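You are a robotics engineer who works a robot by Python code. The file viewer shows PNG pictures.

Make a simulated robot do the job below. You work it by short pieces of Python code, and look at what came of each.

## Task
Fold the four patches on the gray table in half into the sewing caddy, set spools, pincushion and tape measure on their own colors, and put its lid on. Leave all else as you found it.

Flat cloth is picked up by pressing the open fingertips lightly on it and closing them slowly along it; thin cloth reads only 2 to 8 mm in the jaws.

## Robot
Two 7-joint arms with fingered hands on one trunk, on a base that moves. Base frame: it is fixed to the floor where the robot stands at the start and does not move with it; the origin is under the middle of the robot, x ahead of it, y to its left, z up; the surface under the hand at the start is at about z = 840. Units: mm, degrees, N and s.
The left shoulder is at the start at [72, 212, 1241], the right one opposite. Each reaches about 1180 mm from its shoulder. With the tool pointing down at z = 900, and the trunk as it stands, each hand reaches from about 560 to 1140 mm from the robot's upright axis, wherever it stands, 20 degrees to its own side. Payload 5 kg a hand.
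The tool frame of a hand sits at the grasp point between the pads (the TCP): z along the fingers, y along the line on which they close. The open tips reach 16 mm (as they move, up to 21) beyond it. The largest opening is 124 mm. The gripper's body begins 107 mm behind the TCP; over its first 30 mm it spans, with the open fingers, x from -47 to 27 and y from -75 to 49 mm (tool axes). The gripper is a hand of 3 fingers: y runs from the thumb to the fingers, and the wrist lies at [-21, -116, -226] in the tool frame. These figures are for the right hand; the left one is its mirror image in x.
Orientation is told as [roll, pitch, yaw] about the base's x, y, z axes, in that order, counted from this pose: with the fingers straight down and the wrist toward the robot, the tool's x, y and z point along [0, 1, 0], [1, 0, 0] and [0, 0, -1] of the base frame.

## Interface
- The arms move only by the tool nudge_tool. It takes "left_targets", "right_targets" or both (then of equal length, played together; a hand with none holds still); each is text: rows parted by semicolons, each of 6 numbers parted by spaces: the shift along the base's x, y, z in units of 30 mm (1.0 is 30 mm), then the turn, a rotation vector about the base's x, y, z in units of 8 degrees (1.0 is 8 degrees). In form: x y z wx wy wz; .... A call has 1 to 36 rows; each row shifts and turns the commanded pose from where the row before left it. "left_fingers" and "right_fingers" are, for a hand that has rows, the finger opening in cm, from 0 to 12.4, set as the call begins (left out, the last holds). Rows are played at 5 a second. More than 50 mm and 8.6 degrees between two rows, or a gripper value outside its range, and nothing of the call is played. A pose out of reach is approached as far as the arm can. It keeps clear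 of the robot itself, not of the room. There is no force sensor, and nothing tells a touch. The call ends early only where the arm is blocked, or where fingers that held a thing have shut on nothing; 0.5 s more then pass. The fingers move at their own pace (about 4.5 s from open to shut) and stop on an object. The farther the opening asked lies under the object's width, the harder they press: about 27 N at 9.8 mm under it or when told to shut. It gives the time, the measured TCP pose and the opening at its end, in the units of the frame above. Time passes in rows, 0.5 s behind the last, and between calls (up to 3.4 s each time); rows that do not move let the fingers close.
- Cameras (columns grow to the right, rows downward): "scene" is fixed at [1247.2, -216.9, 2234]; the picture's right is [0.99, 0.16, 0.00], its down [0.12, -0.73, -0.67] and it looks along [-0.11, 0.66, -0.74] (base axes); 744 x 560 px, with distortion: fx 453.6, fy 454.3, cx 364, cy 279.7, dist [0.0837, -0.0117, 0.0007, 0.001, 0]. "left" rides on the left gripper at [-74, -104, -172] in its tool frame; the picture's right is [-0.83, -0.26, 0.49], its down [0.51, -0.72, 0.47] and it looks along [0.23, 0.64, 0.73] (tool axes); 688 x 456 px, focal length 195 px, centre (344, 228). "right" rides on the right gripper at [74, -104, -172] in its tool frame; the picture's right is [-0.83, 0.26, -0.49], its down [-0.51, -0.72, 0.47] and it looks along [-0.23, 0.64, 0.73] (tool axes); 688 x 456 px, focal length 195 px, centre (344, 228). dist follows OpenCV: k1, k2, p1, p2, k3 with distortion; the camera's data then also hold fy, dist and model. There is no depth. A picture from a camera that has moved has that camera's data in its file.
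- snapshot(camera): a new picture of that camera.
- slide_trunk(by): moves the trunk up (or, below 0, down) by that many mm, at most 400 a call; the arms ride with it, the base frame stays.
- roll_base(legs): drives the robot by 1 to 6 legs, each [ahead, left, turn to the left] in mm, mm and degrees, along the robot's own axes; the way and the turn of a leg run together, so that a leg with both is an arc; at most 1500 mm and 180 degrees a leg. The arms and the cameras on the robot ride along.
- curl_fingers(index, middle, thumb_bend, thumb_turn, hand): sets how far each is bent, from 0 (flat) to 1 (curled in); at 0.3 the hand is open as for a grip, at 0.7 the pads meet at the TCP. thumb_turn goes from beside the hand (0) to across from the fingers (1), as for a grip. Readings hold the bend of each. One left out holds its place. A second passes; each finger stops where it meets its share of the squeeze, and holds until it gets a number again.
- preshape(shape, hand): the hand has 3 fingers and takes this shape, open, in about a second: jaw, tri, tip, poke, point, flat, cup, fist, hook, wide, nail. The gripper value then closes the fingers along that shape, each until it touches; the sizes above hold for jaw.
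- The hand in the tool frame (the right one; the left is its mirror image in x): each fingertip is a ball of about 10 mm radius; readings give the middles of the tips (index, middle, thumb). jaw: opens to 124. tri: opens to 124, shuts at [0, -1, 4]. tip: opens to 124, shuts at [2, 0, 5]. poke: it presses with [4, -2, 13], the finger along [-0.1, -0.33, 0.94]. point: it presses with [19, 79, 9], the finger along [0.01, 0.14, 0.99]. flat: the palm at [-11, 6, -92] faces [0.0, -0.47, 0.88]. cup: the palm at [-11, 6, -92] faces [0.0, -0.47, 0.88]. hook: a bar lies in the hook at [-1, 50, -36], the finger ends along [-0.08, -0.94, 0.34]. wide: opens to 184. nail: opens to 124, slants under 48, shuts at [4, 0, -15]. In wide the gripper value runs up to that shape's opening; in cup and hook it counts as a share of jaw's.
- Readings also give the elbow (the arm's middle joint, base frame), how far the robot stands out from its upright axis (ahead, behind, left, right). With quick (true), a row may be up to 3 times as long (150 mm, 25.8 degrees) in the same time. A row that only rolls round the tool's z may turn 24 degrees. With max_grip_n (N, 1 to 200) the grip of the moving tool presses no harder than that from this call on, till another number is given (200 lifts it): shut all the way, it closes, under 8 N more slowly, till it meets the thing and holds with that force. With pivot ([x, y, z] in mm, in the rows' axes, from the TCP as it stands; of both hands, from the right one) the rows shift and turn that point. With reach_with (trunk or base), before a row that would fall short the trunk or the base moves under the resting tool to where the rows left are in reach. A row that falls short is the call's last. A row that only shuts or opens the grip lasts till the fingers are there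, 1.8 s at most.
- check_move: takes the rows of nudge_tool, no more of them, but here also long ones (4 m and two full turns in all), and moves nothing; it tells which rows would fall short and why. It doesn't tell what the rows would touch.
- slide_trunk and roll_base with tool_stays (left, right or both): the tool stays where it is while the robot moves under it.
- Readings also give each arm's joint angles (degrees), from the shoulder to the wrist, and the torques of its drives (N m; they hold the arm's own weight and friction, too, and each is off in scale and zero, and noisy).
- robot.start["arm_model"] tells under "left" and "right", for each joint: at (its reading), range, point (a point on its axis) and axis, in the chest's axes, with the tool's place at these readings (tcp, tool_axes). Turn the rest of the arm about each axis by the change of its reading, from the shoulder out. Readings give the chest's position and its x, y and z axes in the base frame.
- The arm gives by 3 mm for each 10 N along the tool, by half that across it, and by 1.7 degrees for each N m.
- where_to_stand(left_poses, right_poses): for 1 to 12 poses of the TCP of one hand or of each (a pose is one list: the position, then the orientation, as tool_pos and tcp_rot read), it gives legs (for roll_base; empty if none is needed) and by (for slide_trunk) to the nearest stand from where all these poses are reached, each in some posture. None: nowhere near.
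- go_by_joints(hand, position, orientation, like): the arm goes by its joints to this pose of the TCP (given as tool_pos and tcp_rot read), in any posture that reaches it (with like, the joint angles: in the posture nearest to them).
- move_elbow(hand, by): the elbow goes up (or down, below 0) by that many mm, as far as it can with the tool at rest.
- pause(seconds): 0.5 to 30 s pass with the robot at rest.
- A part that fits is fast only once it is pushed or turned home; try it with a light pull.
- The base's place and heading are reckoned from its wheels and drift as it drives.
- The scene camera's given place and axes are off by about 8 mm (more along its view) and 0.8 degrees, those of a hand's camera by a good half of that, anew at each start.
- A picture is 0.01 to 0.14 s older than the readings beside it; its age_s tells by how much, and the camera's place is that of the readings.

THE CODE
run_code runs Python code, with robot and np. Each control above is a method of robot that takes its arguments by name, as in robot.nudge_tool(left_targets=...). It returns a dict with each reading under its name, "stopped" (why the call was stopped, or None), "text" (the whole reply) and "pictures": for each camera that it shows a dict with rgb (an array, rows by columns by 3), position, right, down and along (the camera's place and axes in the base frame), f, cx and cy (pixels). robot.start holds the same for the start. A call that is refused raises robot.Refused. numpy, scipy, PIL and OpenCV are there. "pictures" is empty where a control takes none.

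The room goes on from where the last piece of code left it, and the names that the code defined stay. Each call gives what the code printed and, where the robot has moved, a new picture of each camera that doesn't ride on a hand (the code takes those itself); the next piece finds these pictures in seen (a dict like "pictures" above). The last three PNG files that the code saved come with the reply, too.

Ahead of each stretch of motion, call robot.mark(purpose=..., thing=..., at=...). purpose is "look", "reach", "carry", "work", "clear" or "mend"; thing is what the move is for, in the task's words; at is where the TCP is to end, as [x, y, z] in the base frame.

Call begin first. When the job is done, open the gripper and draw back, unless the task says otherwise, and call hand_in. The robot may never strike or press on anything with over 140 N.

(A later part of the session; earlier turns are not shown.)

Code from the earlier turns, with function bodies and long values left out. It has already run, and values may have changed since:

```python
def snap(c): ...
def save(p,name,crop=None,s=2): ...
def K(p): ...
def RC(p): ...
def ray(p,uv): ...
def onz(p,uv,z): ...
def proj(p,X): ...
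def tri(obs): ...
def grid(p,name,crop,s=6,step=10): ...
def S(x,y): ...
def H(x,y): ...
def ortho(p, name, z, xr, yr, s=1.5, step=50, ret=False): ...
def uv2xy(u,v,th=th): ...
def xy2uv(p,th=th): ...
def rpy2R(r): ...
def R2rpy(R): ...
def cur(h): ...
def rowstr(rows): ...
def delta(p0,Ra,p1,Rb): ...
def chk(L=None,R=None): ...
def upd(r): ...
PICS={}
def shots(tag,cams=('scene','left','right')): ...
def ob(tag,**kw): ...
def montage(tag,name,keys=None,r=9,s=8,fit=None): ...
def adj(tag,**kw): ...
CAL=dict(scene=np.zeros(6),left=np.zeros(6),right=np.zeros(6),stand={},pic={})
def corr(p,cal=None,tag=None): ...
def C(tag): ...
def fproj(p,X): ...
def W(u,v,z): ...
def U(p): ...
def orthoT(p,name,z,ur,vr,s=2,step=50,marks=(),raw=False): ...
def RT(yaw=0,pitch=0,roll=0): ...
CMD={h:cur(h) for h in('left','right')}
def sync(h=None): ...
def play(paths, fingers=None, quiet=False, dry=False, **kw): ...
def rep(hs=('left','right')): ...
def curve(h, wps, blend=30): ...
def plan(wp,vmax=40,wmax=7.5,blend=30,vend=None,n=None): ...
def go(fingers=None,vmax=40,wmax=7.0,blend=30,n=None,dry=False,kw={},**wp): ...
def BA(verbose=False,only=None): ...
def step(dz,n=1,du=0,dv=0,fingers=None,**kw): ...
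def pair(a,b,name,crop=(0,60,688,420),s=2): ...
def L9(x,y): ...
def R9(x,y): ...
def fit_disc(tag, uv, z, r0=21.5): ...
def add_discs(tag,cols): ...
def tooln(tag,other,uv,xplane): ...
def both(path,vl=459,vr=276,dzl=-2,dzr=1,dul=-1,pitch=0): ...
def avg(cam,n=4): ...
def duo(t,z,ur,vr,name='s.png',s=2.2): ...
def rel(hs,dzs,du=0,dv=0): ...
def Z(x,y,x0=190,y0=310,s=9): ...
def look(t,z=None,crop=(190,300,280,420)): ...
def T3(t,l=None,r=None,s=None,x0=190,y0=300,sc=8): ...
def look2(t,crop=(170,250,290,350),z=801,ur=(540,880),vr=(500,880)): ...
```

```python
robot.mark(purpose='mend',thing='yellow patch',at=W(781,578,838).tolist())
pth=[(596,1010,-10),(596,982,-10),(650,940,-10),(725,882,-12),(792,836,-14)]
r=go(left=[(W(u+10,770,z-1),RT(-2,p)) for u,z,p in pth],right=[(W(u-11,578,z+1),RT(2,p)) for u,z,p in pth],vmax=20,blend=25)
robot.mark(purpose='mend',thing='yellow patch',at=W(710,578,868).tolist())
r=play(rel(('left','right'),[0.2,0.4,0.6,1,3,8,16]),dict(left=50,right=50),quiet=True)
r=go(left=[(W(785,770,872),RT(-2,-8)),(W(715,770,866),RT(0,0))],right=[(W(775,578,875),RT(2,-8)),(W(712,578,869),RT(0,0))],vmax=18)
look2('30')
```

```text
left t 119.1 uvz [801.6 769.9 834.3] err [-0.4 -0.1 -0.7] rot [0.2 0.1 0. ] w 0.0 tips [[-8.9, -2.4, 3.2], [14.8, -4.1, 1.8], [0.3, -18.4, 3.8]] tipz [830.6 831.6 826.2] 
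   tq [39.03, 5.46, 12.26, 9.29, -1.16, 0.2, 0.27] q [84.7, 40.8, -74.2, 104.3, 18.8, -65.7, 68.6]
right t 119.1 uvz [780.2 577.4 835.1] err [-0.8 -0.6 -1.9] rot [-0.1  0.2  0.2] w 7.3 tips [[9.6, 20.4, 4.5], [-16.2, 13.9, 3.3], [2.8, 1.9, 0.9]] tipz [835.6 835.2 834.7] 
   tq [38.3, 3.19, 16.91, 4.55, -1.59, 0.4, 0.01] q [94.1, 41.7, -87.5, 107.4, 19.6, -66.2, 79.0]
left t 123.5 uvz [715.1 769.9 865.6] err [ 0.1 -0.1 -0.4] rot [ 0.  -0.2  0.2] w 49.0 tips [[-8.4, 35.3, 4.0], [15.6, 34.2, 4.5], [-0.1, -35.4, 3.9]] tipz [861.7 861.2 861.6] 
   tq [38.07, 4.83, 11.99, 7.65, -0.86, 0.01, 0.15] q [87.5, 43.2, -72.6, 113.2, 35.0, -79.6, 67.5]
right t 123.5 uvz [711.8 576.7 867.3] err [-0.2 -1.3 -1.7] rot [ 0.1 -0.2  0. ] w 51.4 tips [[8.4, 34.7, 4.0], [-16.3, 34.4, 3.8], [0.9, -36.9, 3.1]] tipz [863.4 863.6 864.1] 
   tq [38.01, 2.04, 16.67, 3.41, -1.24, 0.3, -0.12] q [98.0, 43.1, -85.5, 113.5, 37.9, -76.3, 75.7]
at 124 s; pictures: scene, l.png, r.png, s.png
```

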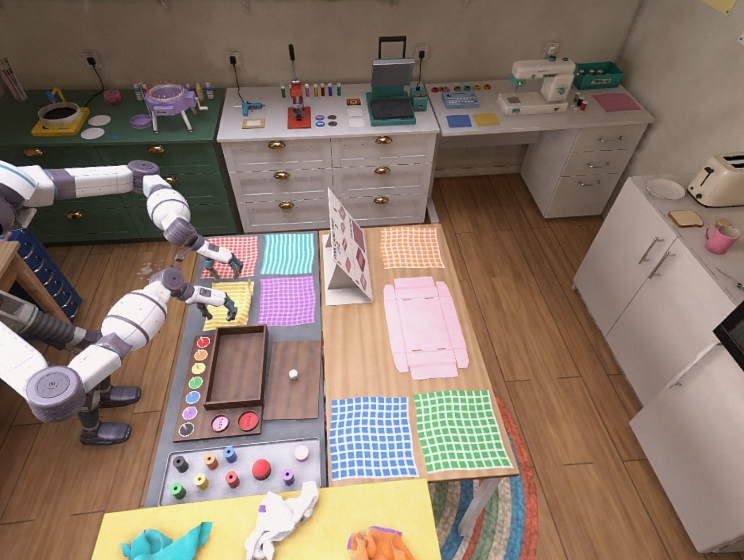

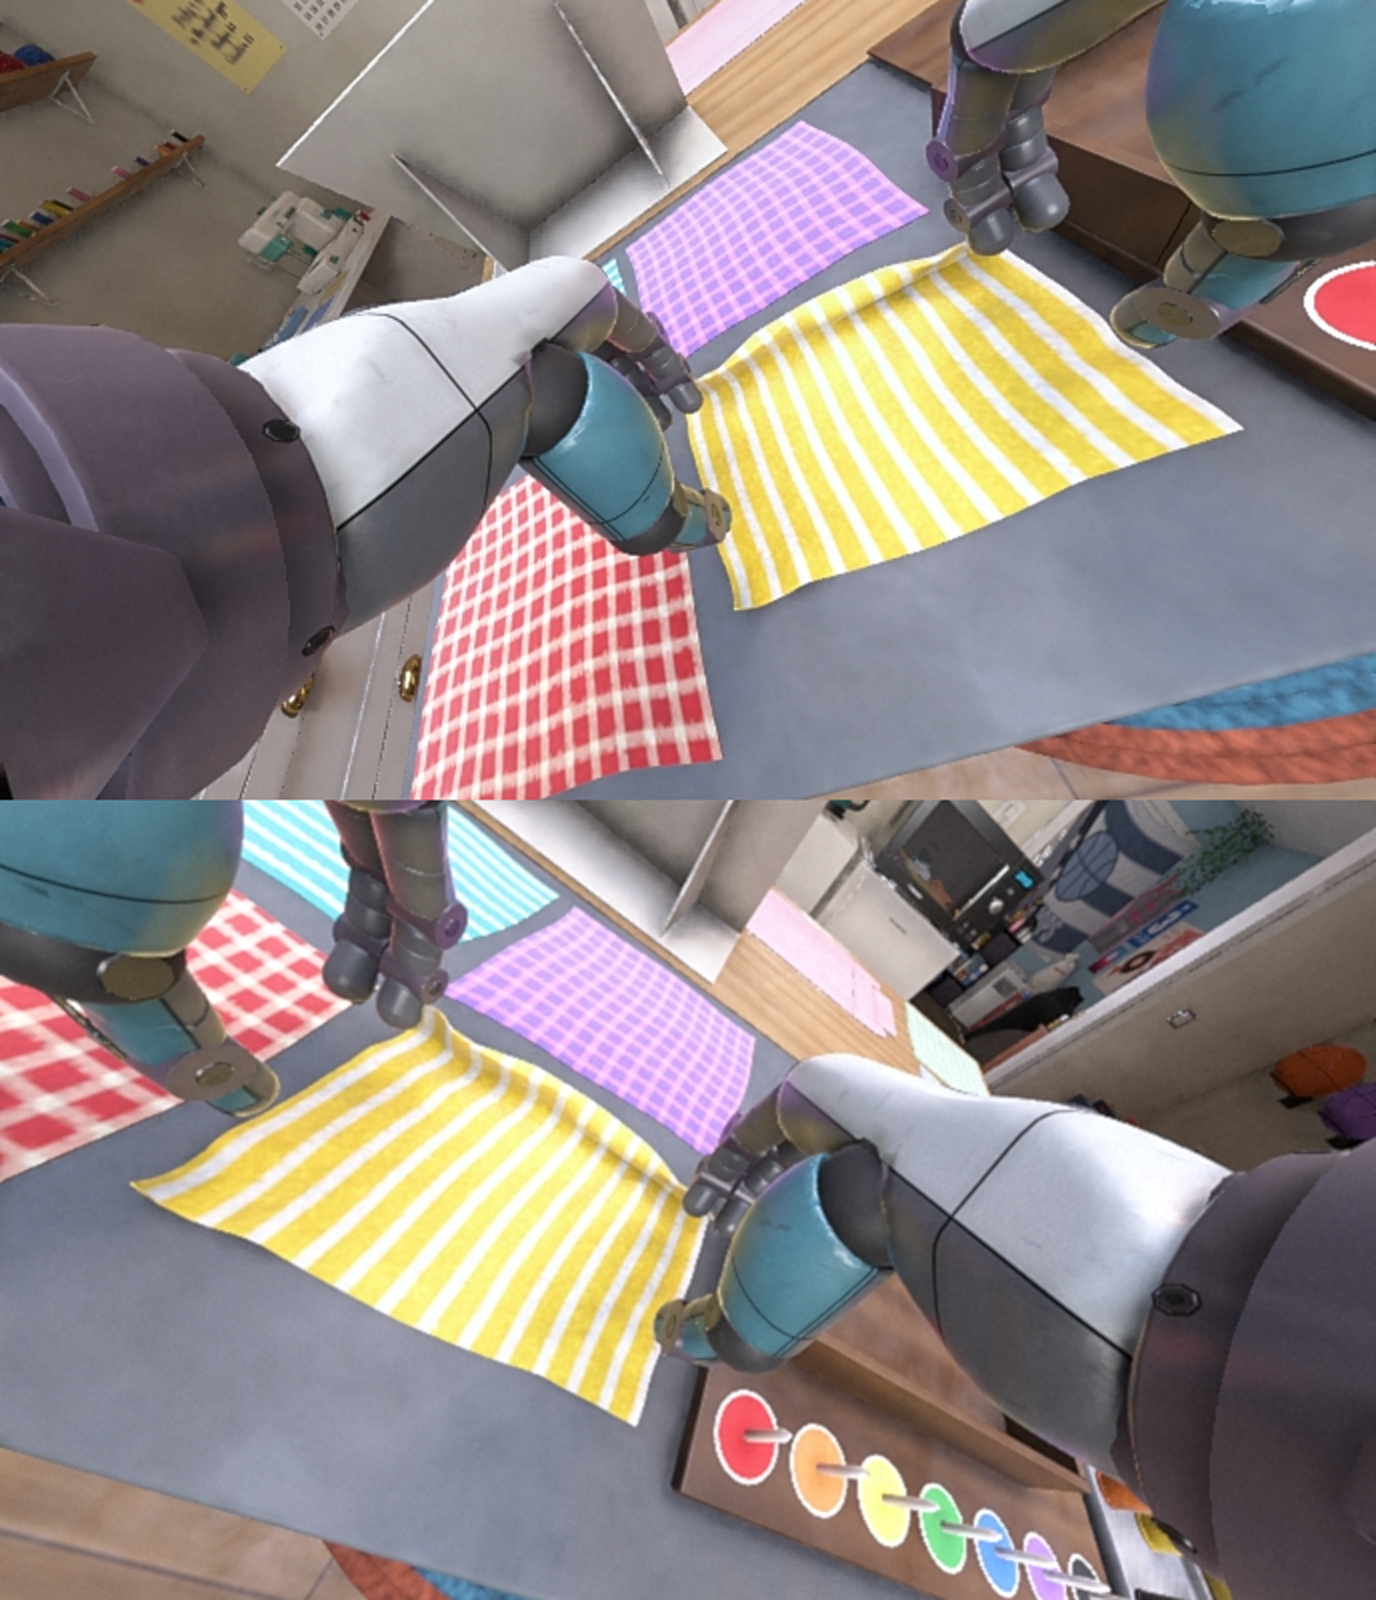

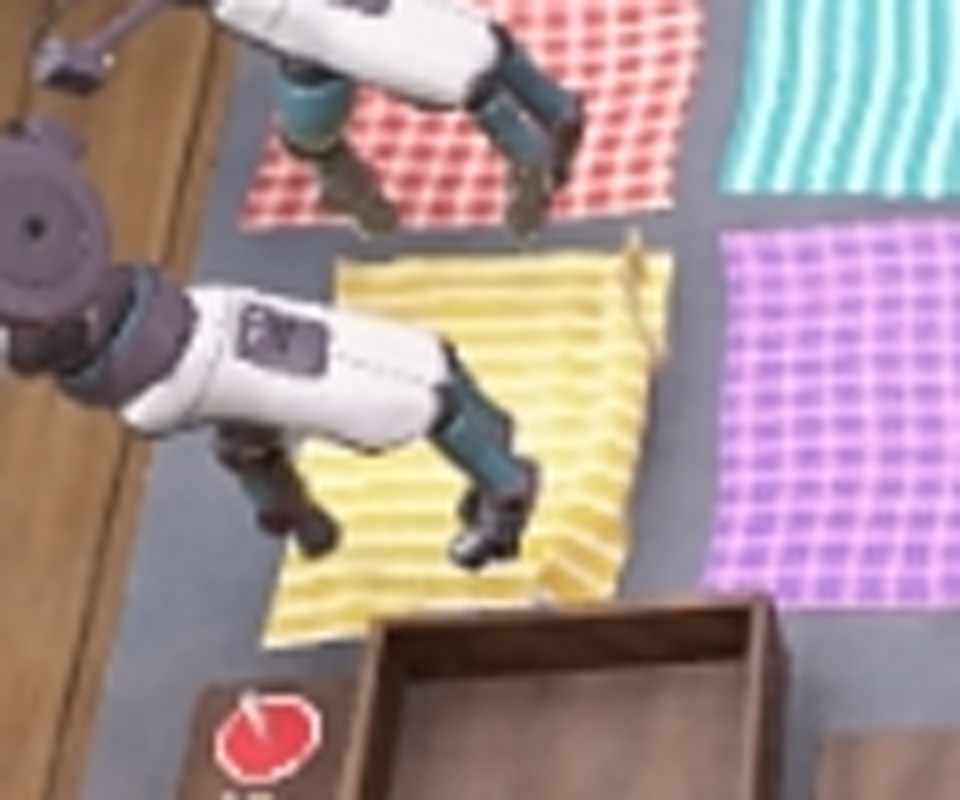

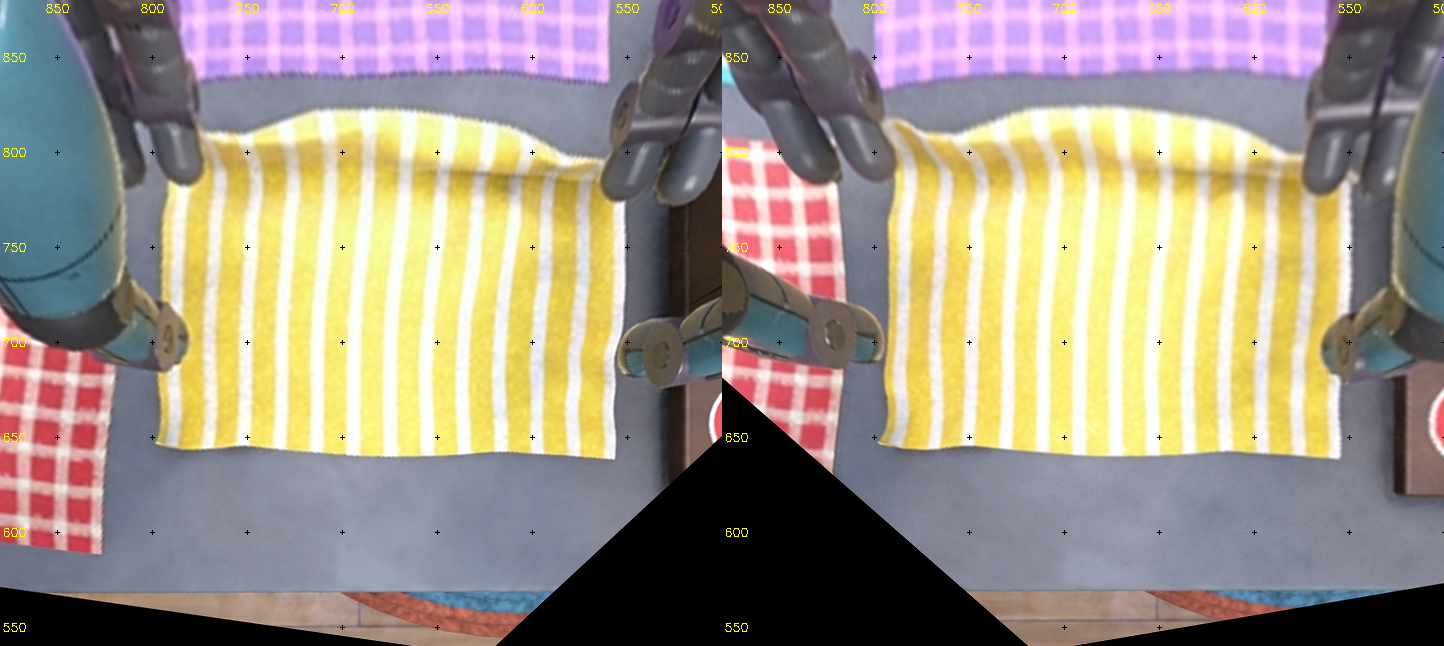

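```python
save(avg('left',2),'l.png',(330,130,560,280),6);save(avg('right',2),'r.png',(170,125,370,270),6.5);save(avg('scene',6),'s.png',(225,272,265,332),18)
print(T3('30',None,(432,1007),(633,232),170,250,8),T3('30',(968,242),None,(545,597),170,250,8))
print(U(onz(C('30s'),Z(673,254,170,250,8),801)),U(onz(C('30s'),Z(612,590,170,250,8),801)),U(onz(C('30s'),Z(335,260,170,250,8),801)),U(onz(C('30s'),Z(261,648,170,250,8),801)))
```

```text
(array([798.9, 781.8, 822.5]), [[-1.1, -1.9], [-0.1, 0.6]]) (array([777.8, 566. , 813.9]), [[5.9, 1.2], [1.3, -1.2]])
[815.4 787.3 801. ] [801.3 571.8 801. ] [642.8 798.5 801. ] [640.4 553.2 801. ]
at 124 s; pictures: l.png, r.png, s.png
```

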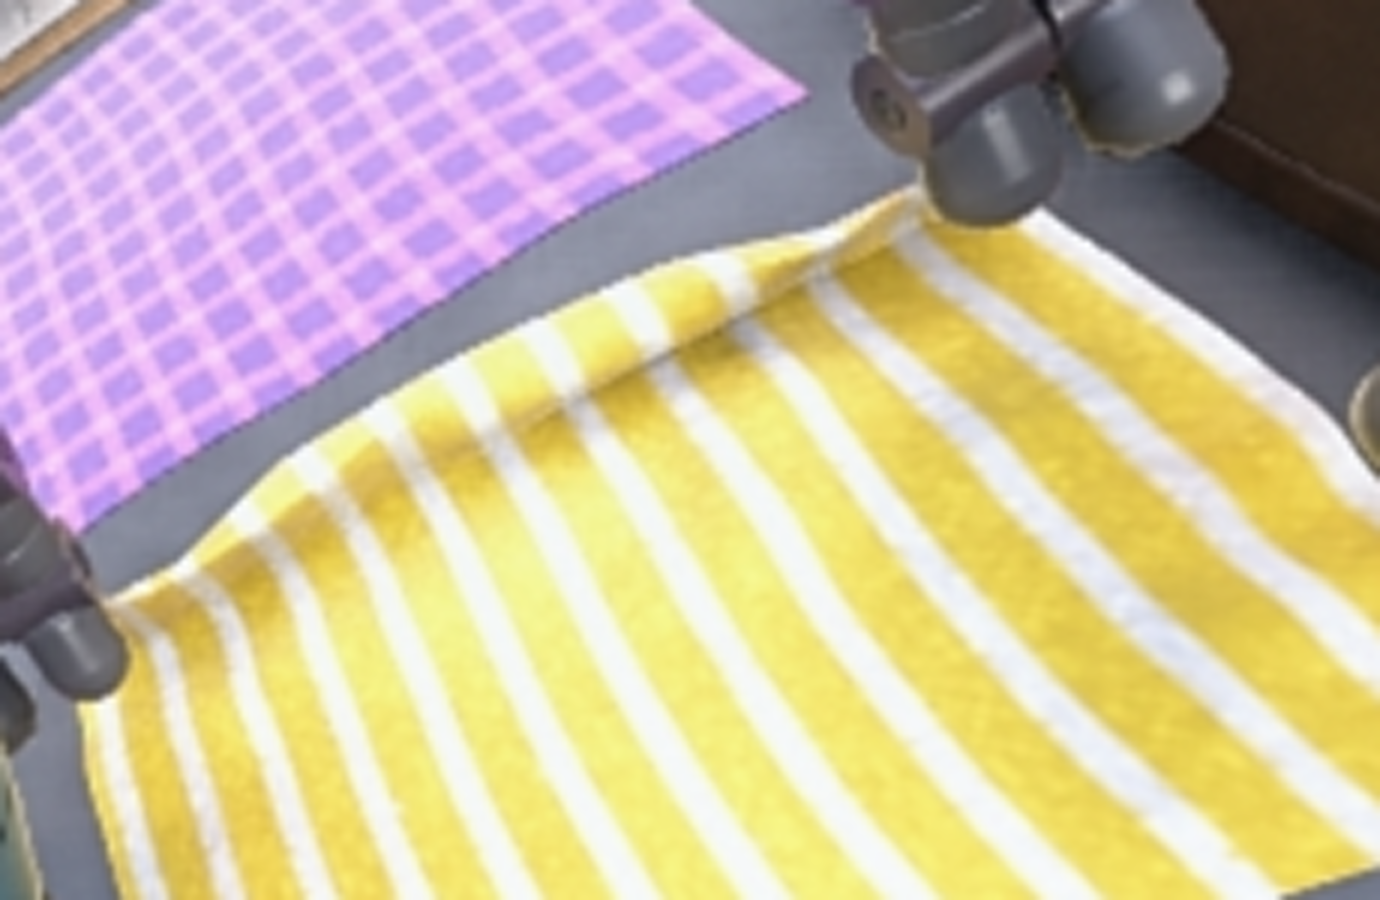

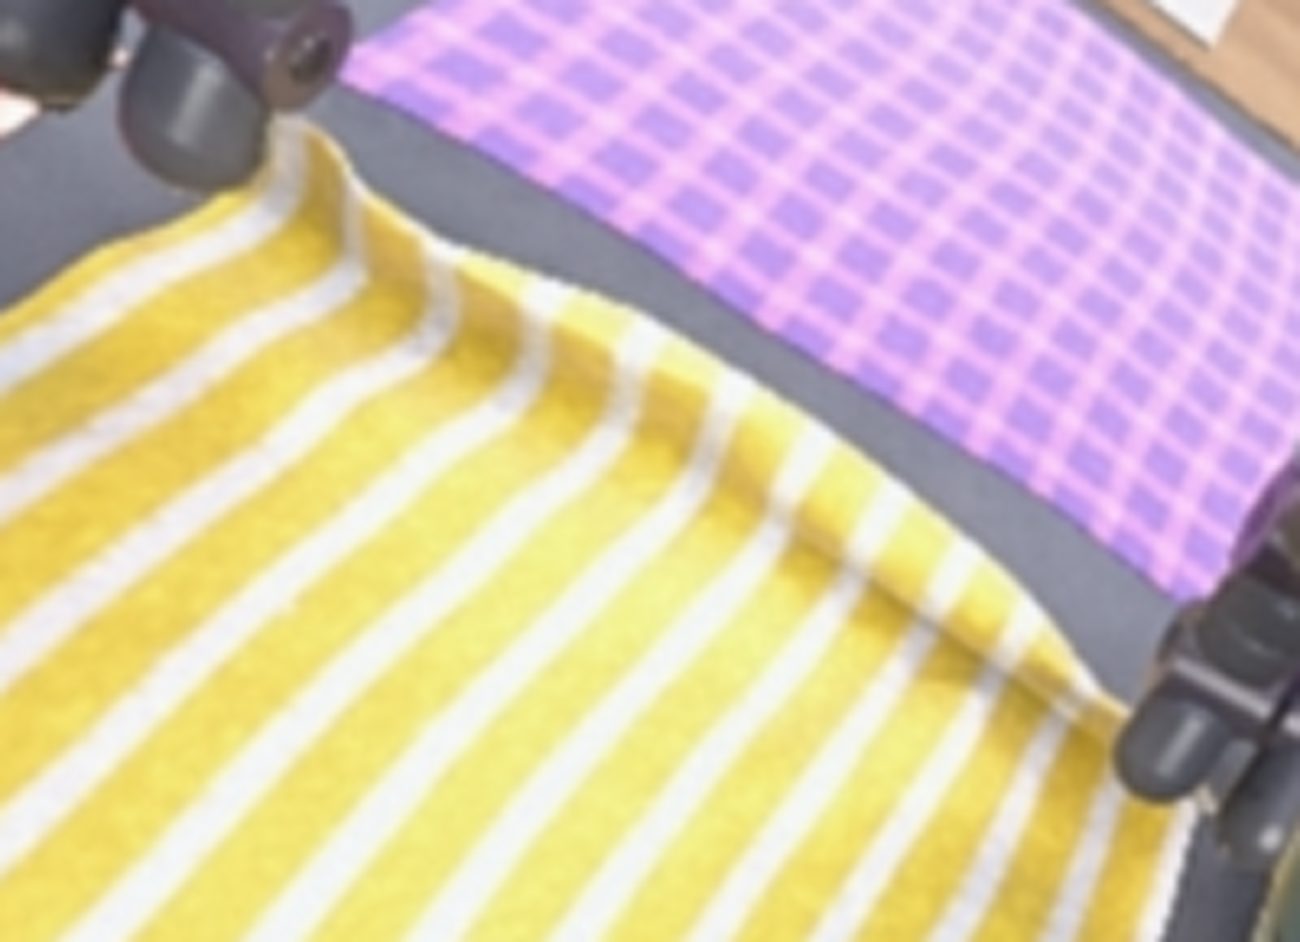

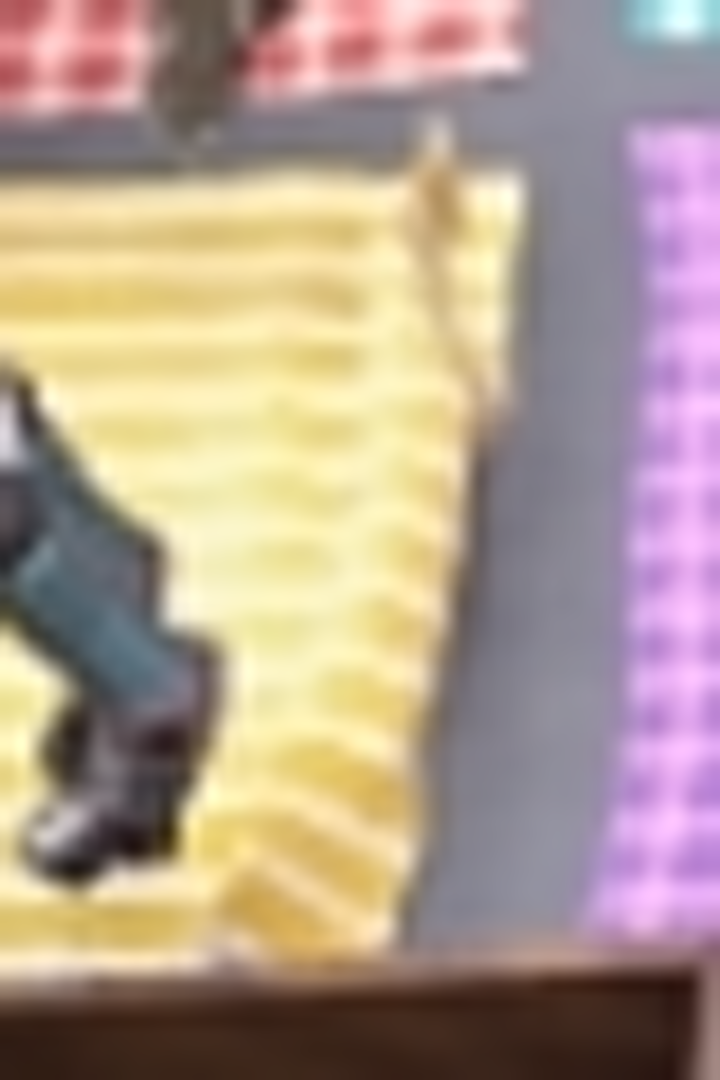

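```python
robot.mark(purpose='reach',thing='yellow patch',at=W(736,582,815).tolist())
def press(L,R,yaw,pitch=-1.0,w=44,hov=28):
    r=go(left=[(W(L[0],L[1],L[2]+hov),RT(yaw-2,pitch)),(W(*L),RT(yaw-2,pitch))],right=[(W(R[0],R[1],R[2]+hov),RT(yaw+2,pitch)),(W(*R),RT(yaw+2,pitch))],fingers=dict(left=w,right=w),vmax=12,blend=12)
press((740,765,810.5),(736,582,815),-1.5)
shots('31')
for h in'lr':CAL['pic']['31'+h]=CAL['pic']['2'+h]
duo('31',801,(600,850),(520,830),'l.png',2.3)
```

```text
left t 125.6 uvz [739.3 765.3 813.9] err [-0.7  0.3  3.4] rot [0.1 0.  0.2] w 43.4 tips [[-7.7, 32.1, 5.1], [16.7, 32.1, 5.0], [0.2, -32.8, 2.9]] tipz [809.3 809.5 810.4] 
   tq [34.22, 4.9, 9.59, 6.57, -0.53, -0.07, 0.18] q [85.2, 41.5, -74.5, 106.8, 32.3, -71.7, 63.9]
right t 125.6 uvz [733.2 582.2 819.5] err [-2.8  0.2  4.5] rot [-0.   0.4  0.1] w 41.6 tips [[7.5, 29.7, 4.4], [-15.8, 31.4, 4.1], [-1.5, -29.6, 2.7]] tipz [815.4 815.7 816.5] 
   tq [31.97, 3.49, 11.82, 0.4, -1.11, 0.11, 0.0] q [95.3, 40.9, -87.2, 107.6, 34.7, -71.4, 75.0]
at 126 s; pictures: scene, l.png
```

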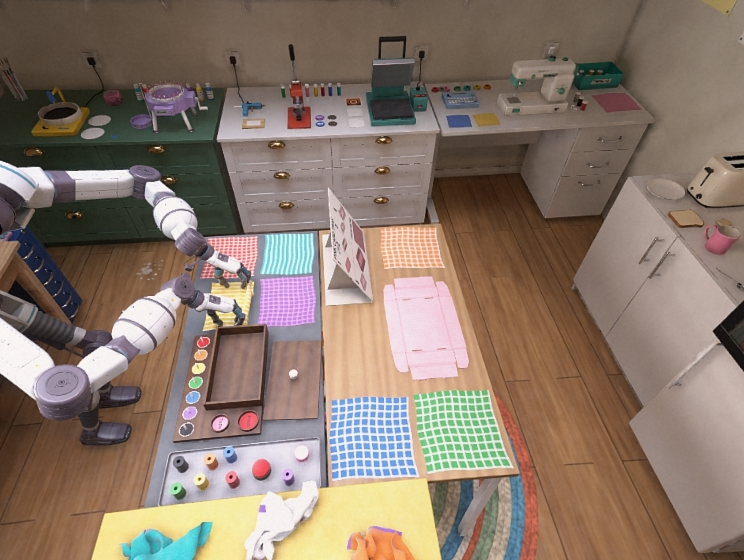

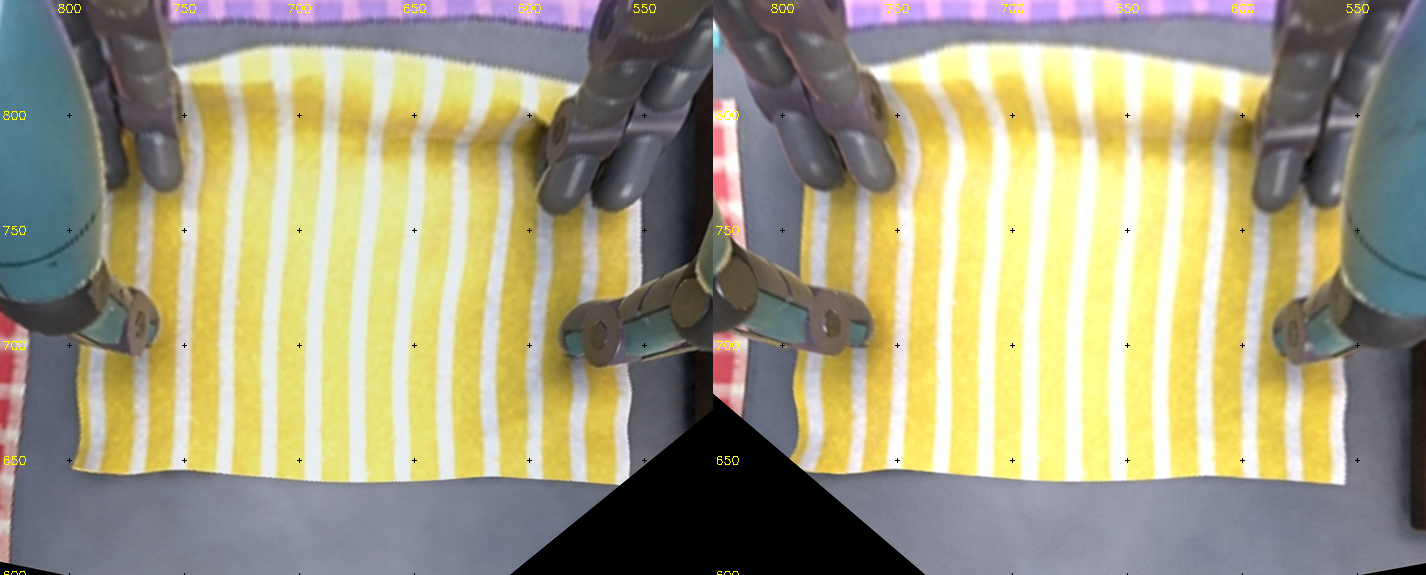

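```python
robot.mark(purpose='work',thing='yellow patch',at=W(758,582,815).tolist())
def gather(yaw,dz=dict(left=-1,right=0),tot=23):
    du=[tot/9*(i+1) for i in range(9)]+[tot+.2,tot+.4,tot+.5]
    s=np.sin(np.radians(yaw));c=np.cos(np.radians(yaw))
    return play({h:[(CMD[h][0]+W(d*c,d*s,dz[h]*min(1,d/8)),CMD[h][1]) for d in du] for h in('left','right')},dict(left=0,right=0))
r=gather(-1.5)
shots('32')
for h in'lr':CAL['pic']['32'+h]=CAL['pic']['2'+h]
duo('32',801,(600,850),(520,830),'s.png',2.3);pair('32l','32r','l.png');save(PICS['32s'],'r.png',(190,260,290,340),9)
```

```text
left t 128.5 uvz [762.  762.9 811.8] err [-1.5 -1.5  2.3] rot [0.1 0.  0.2] w 1.8 tips [[-6.6, -3.5, 2.5], [14.2, -4.1, 1.9], [0.0, -16.1, 1.1]] tipz [809.2 809.9 810.4] 
   tq [36.1, 5.76, 10.57, 6.15, -1.04, -0.1, 0.04] q [85.7, 39.8, -74.1, 103.3, 32.9, -70.5, 62.1]
right t 128.5 uvz [758.2 581.  818.5] err [-1.3 -0.4  3.5] rot [ 0.3 -0.2  0.1] w 8.8 tips [[8.7, 14.0, 4.0], [-14.8, 11.9, 2.5], [2.4, -3.4, -0.1]] tipz [814.8 816.2 818.5] 
   tq [33.09, 3.27, 12.1, 1.63, -0.42, -0.25, -0.03] q [96.1, 39.8, -87.4, 104.3, 35.0, -69.3, 73.9]
at 129 s; pictures: scene, s.png, l.png, r.png
```

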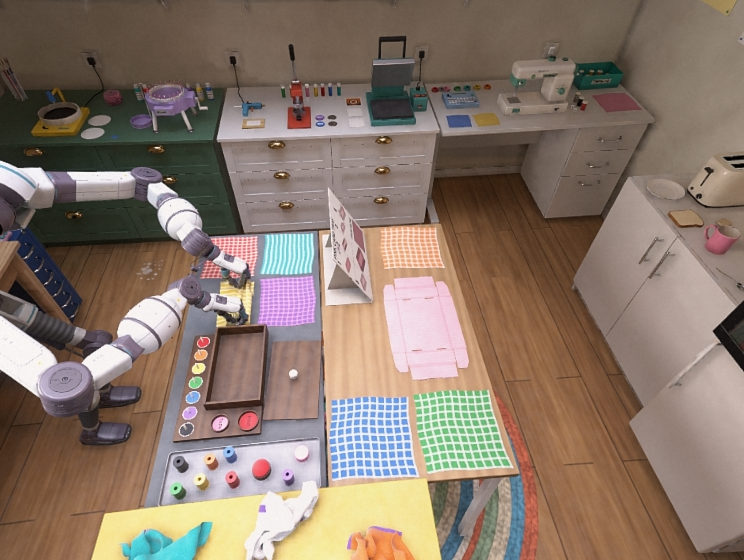

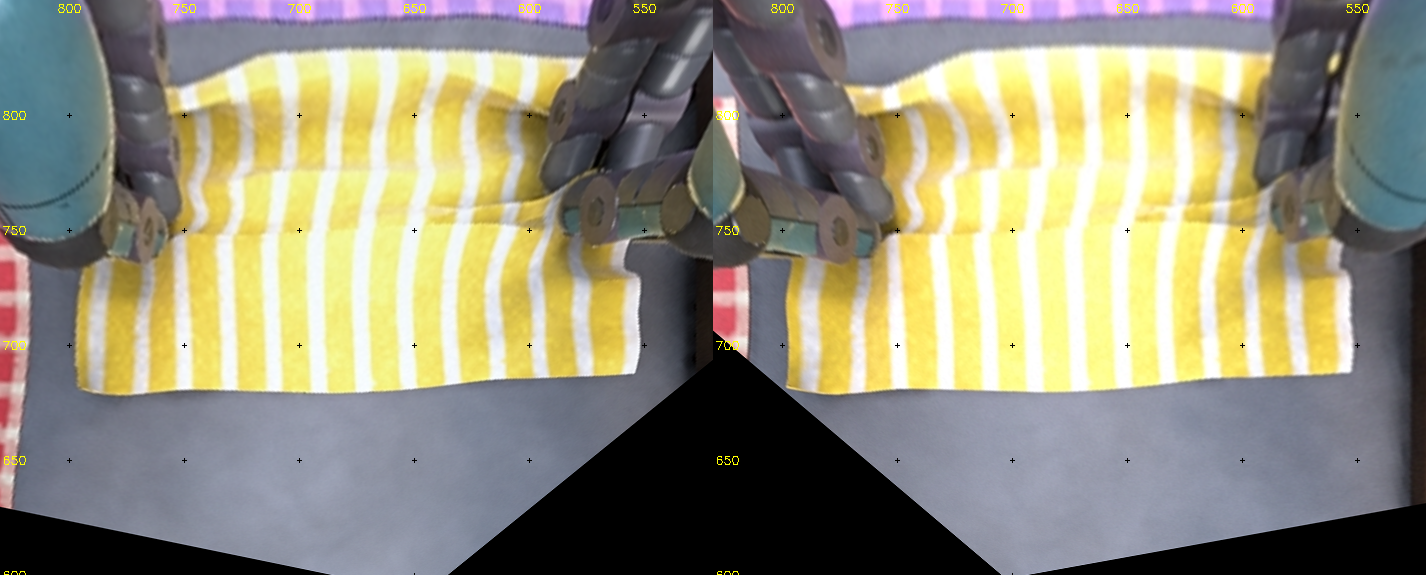

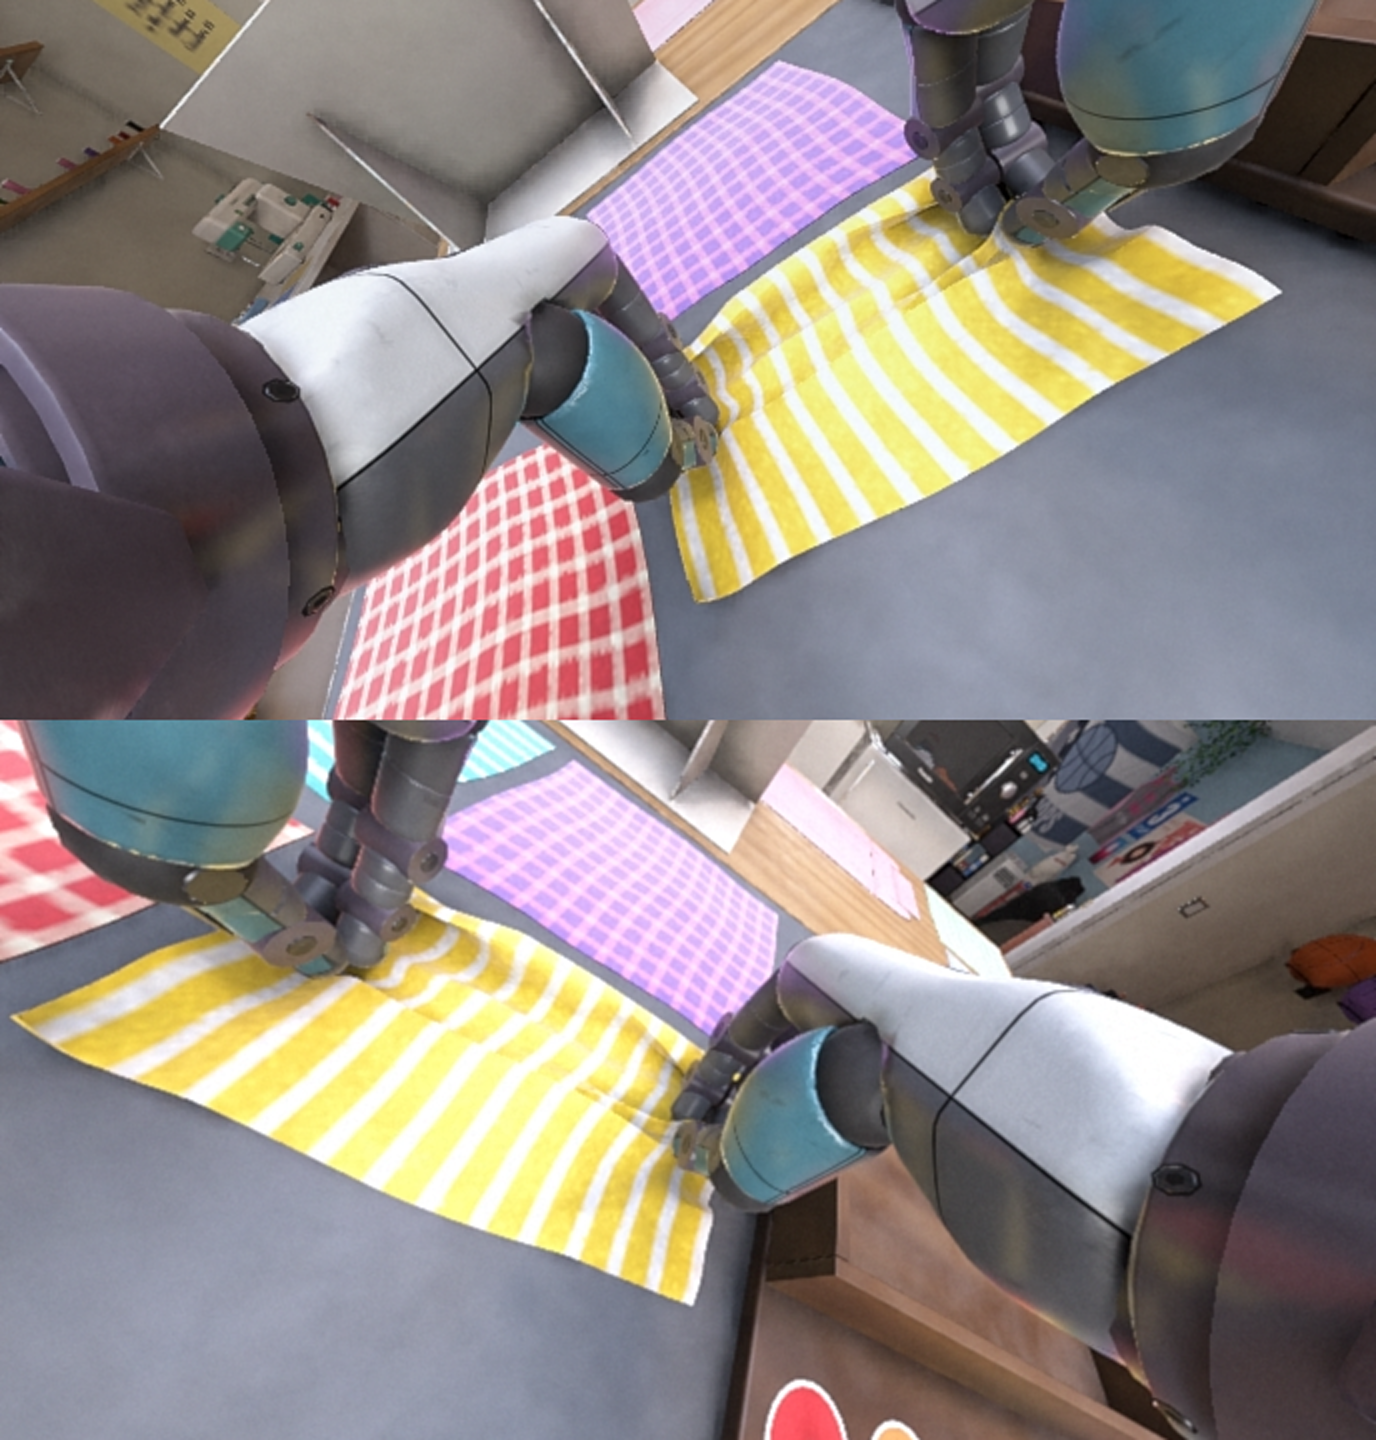

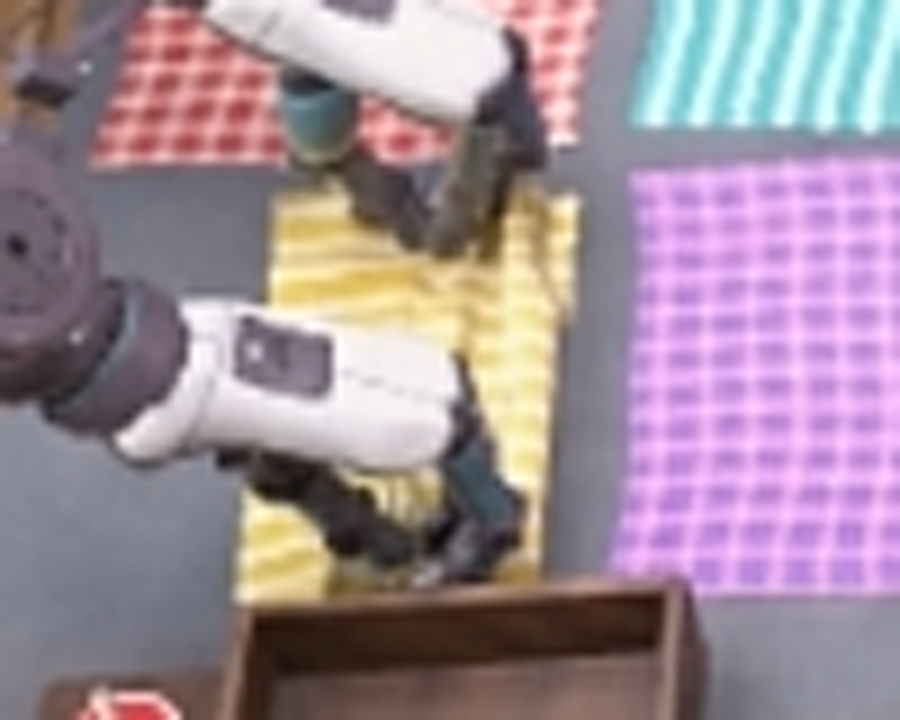

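```python
robot.mark(purpose='carry',thing='yellow patch',at=W(750,582,850).tolist())
r=go(left=[(W(763,764,846),RT(-3.5,0))],right=[(W(750,582,850),RT(0.5,0))],vmax=12)
shots('33')
for h in'lr':CAL['pic']['33'+h]=CAL['pic']['2'+h]
duo('33',801,(600,850),(520,830),'s.png',2.3);pair('33l','33r','l.png')
```

```text
left t 130.1 uvz [763.  763.7 845.7] err [ 0.  -0.3 -0.3] rot [ 0.2 -0.3  0.2] w 0.0 tips [[-7.6, -3.3, 2.0], [14.2, -4.1, 1.9], [0.6, -15.5, 1.2]] tipz [843.7 843.8 844.4] 
   tq [39.61, 4.24, 12.75, 7.89, -0.87, 0.17, 0.21] q [88.2, 40.2, -73.2, 104.7, 36.2, -73.3, 61.1]
right t 130.1 uvz [749.3 580.7 848.9] err [-0.7 -1.3 -1.1] rot [0.1 0.  0. ] w 7.7 tips [[8.7, 14.0, 4.0], [-16.2, 9.7, 4.4], [2.4, -3.4, -0.1]] tipz [844.9 844.5 849. ] 
   tq [39.58, 1.91, 17.09, 3.07, -1.12, 0.56, -0.06] q [97.7, 40.6, -85.9, 106.7, 38.3, -72.4, 72.8]
at 130 s; pictures: scene, s.png, l.png
```

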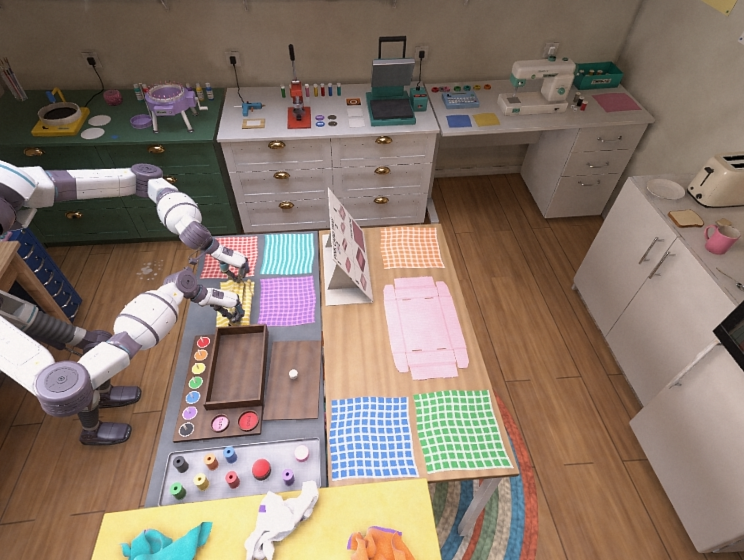

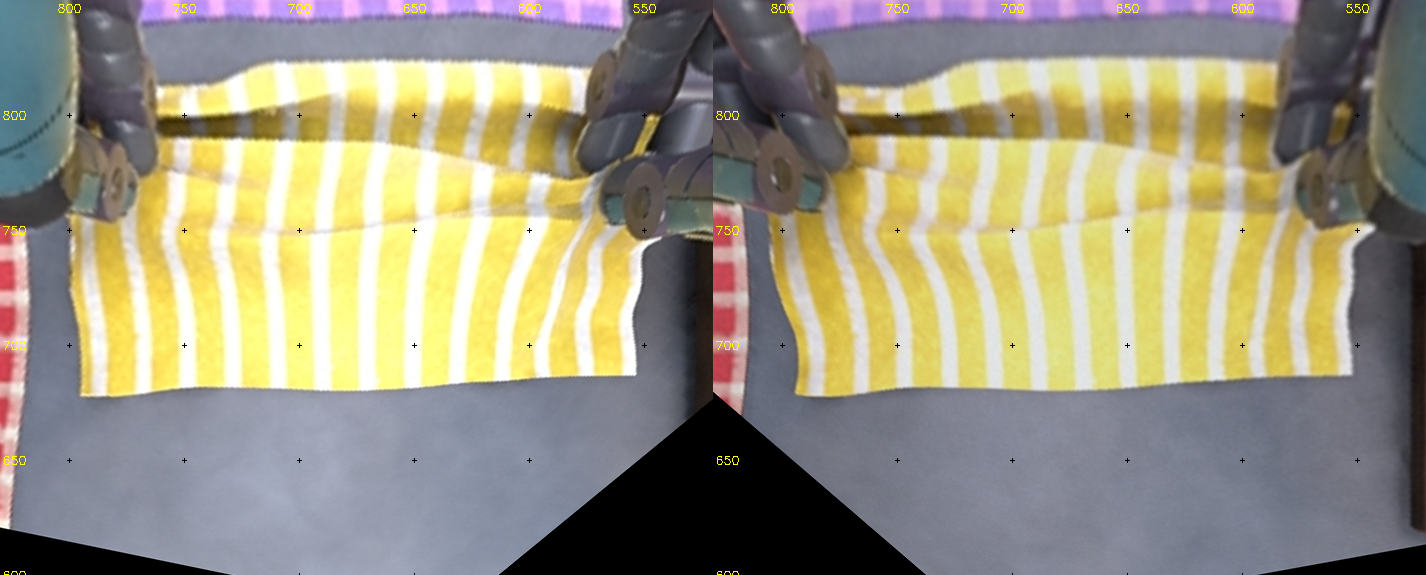

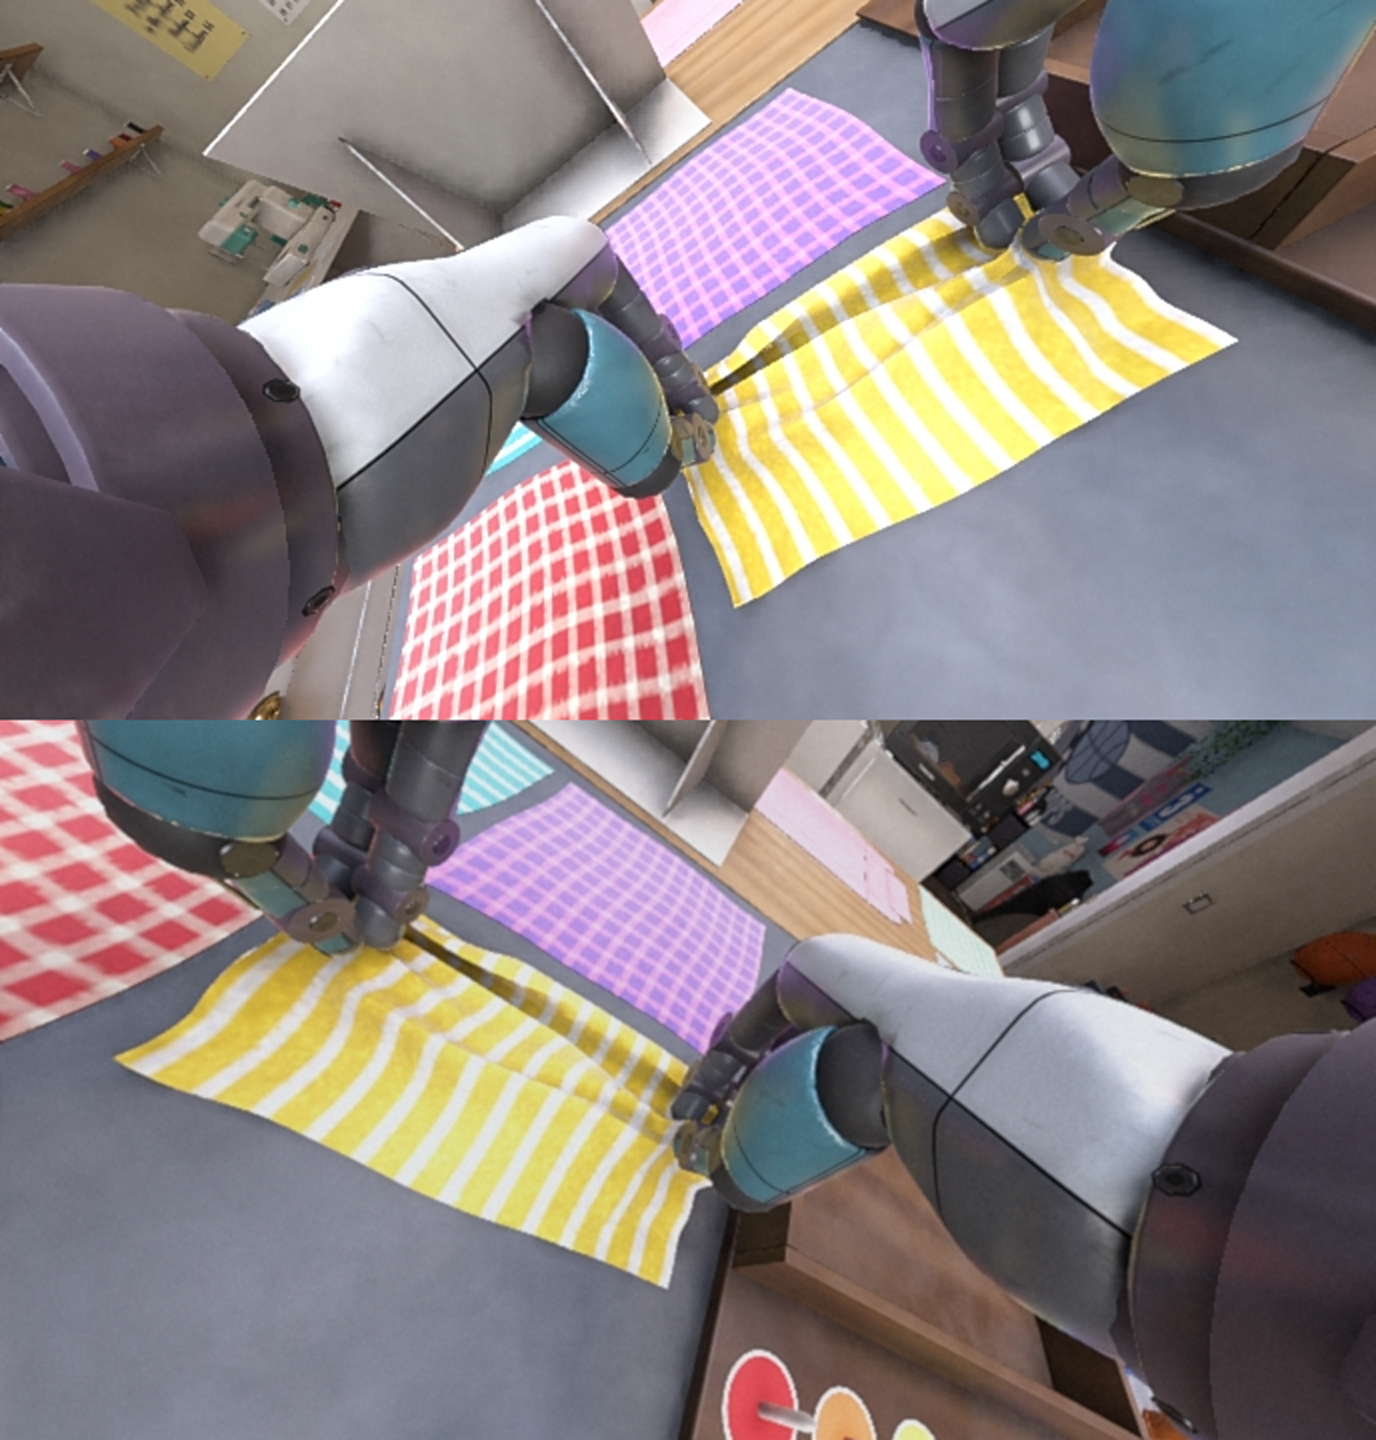

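```python
save(avg('right',3),'r.png',(90,120,270,260),7.5);save(avg('scene',6),'s.png',(212,270,262,330),18);save(avg('left',3),'l.png',(310,200,450,330),8)
```

```text
at 130 s; pictures: r.png, s.png, l.png
```

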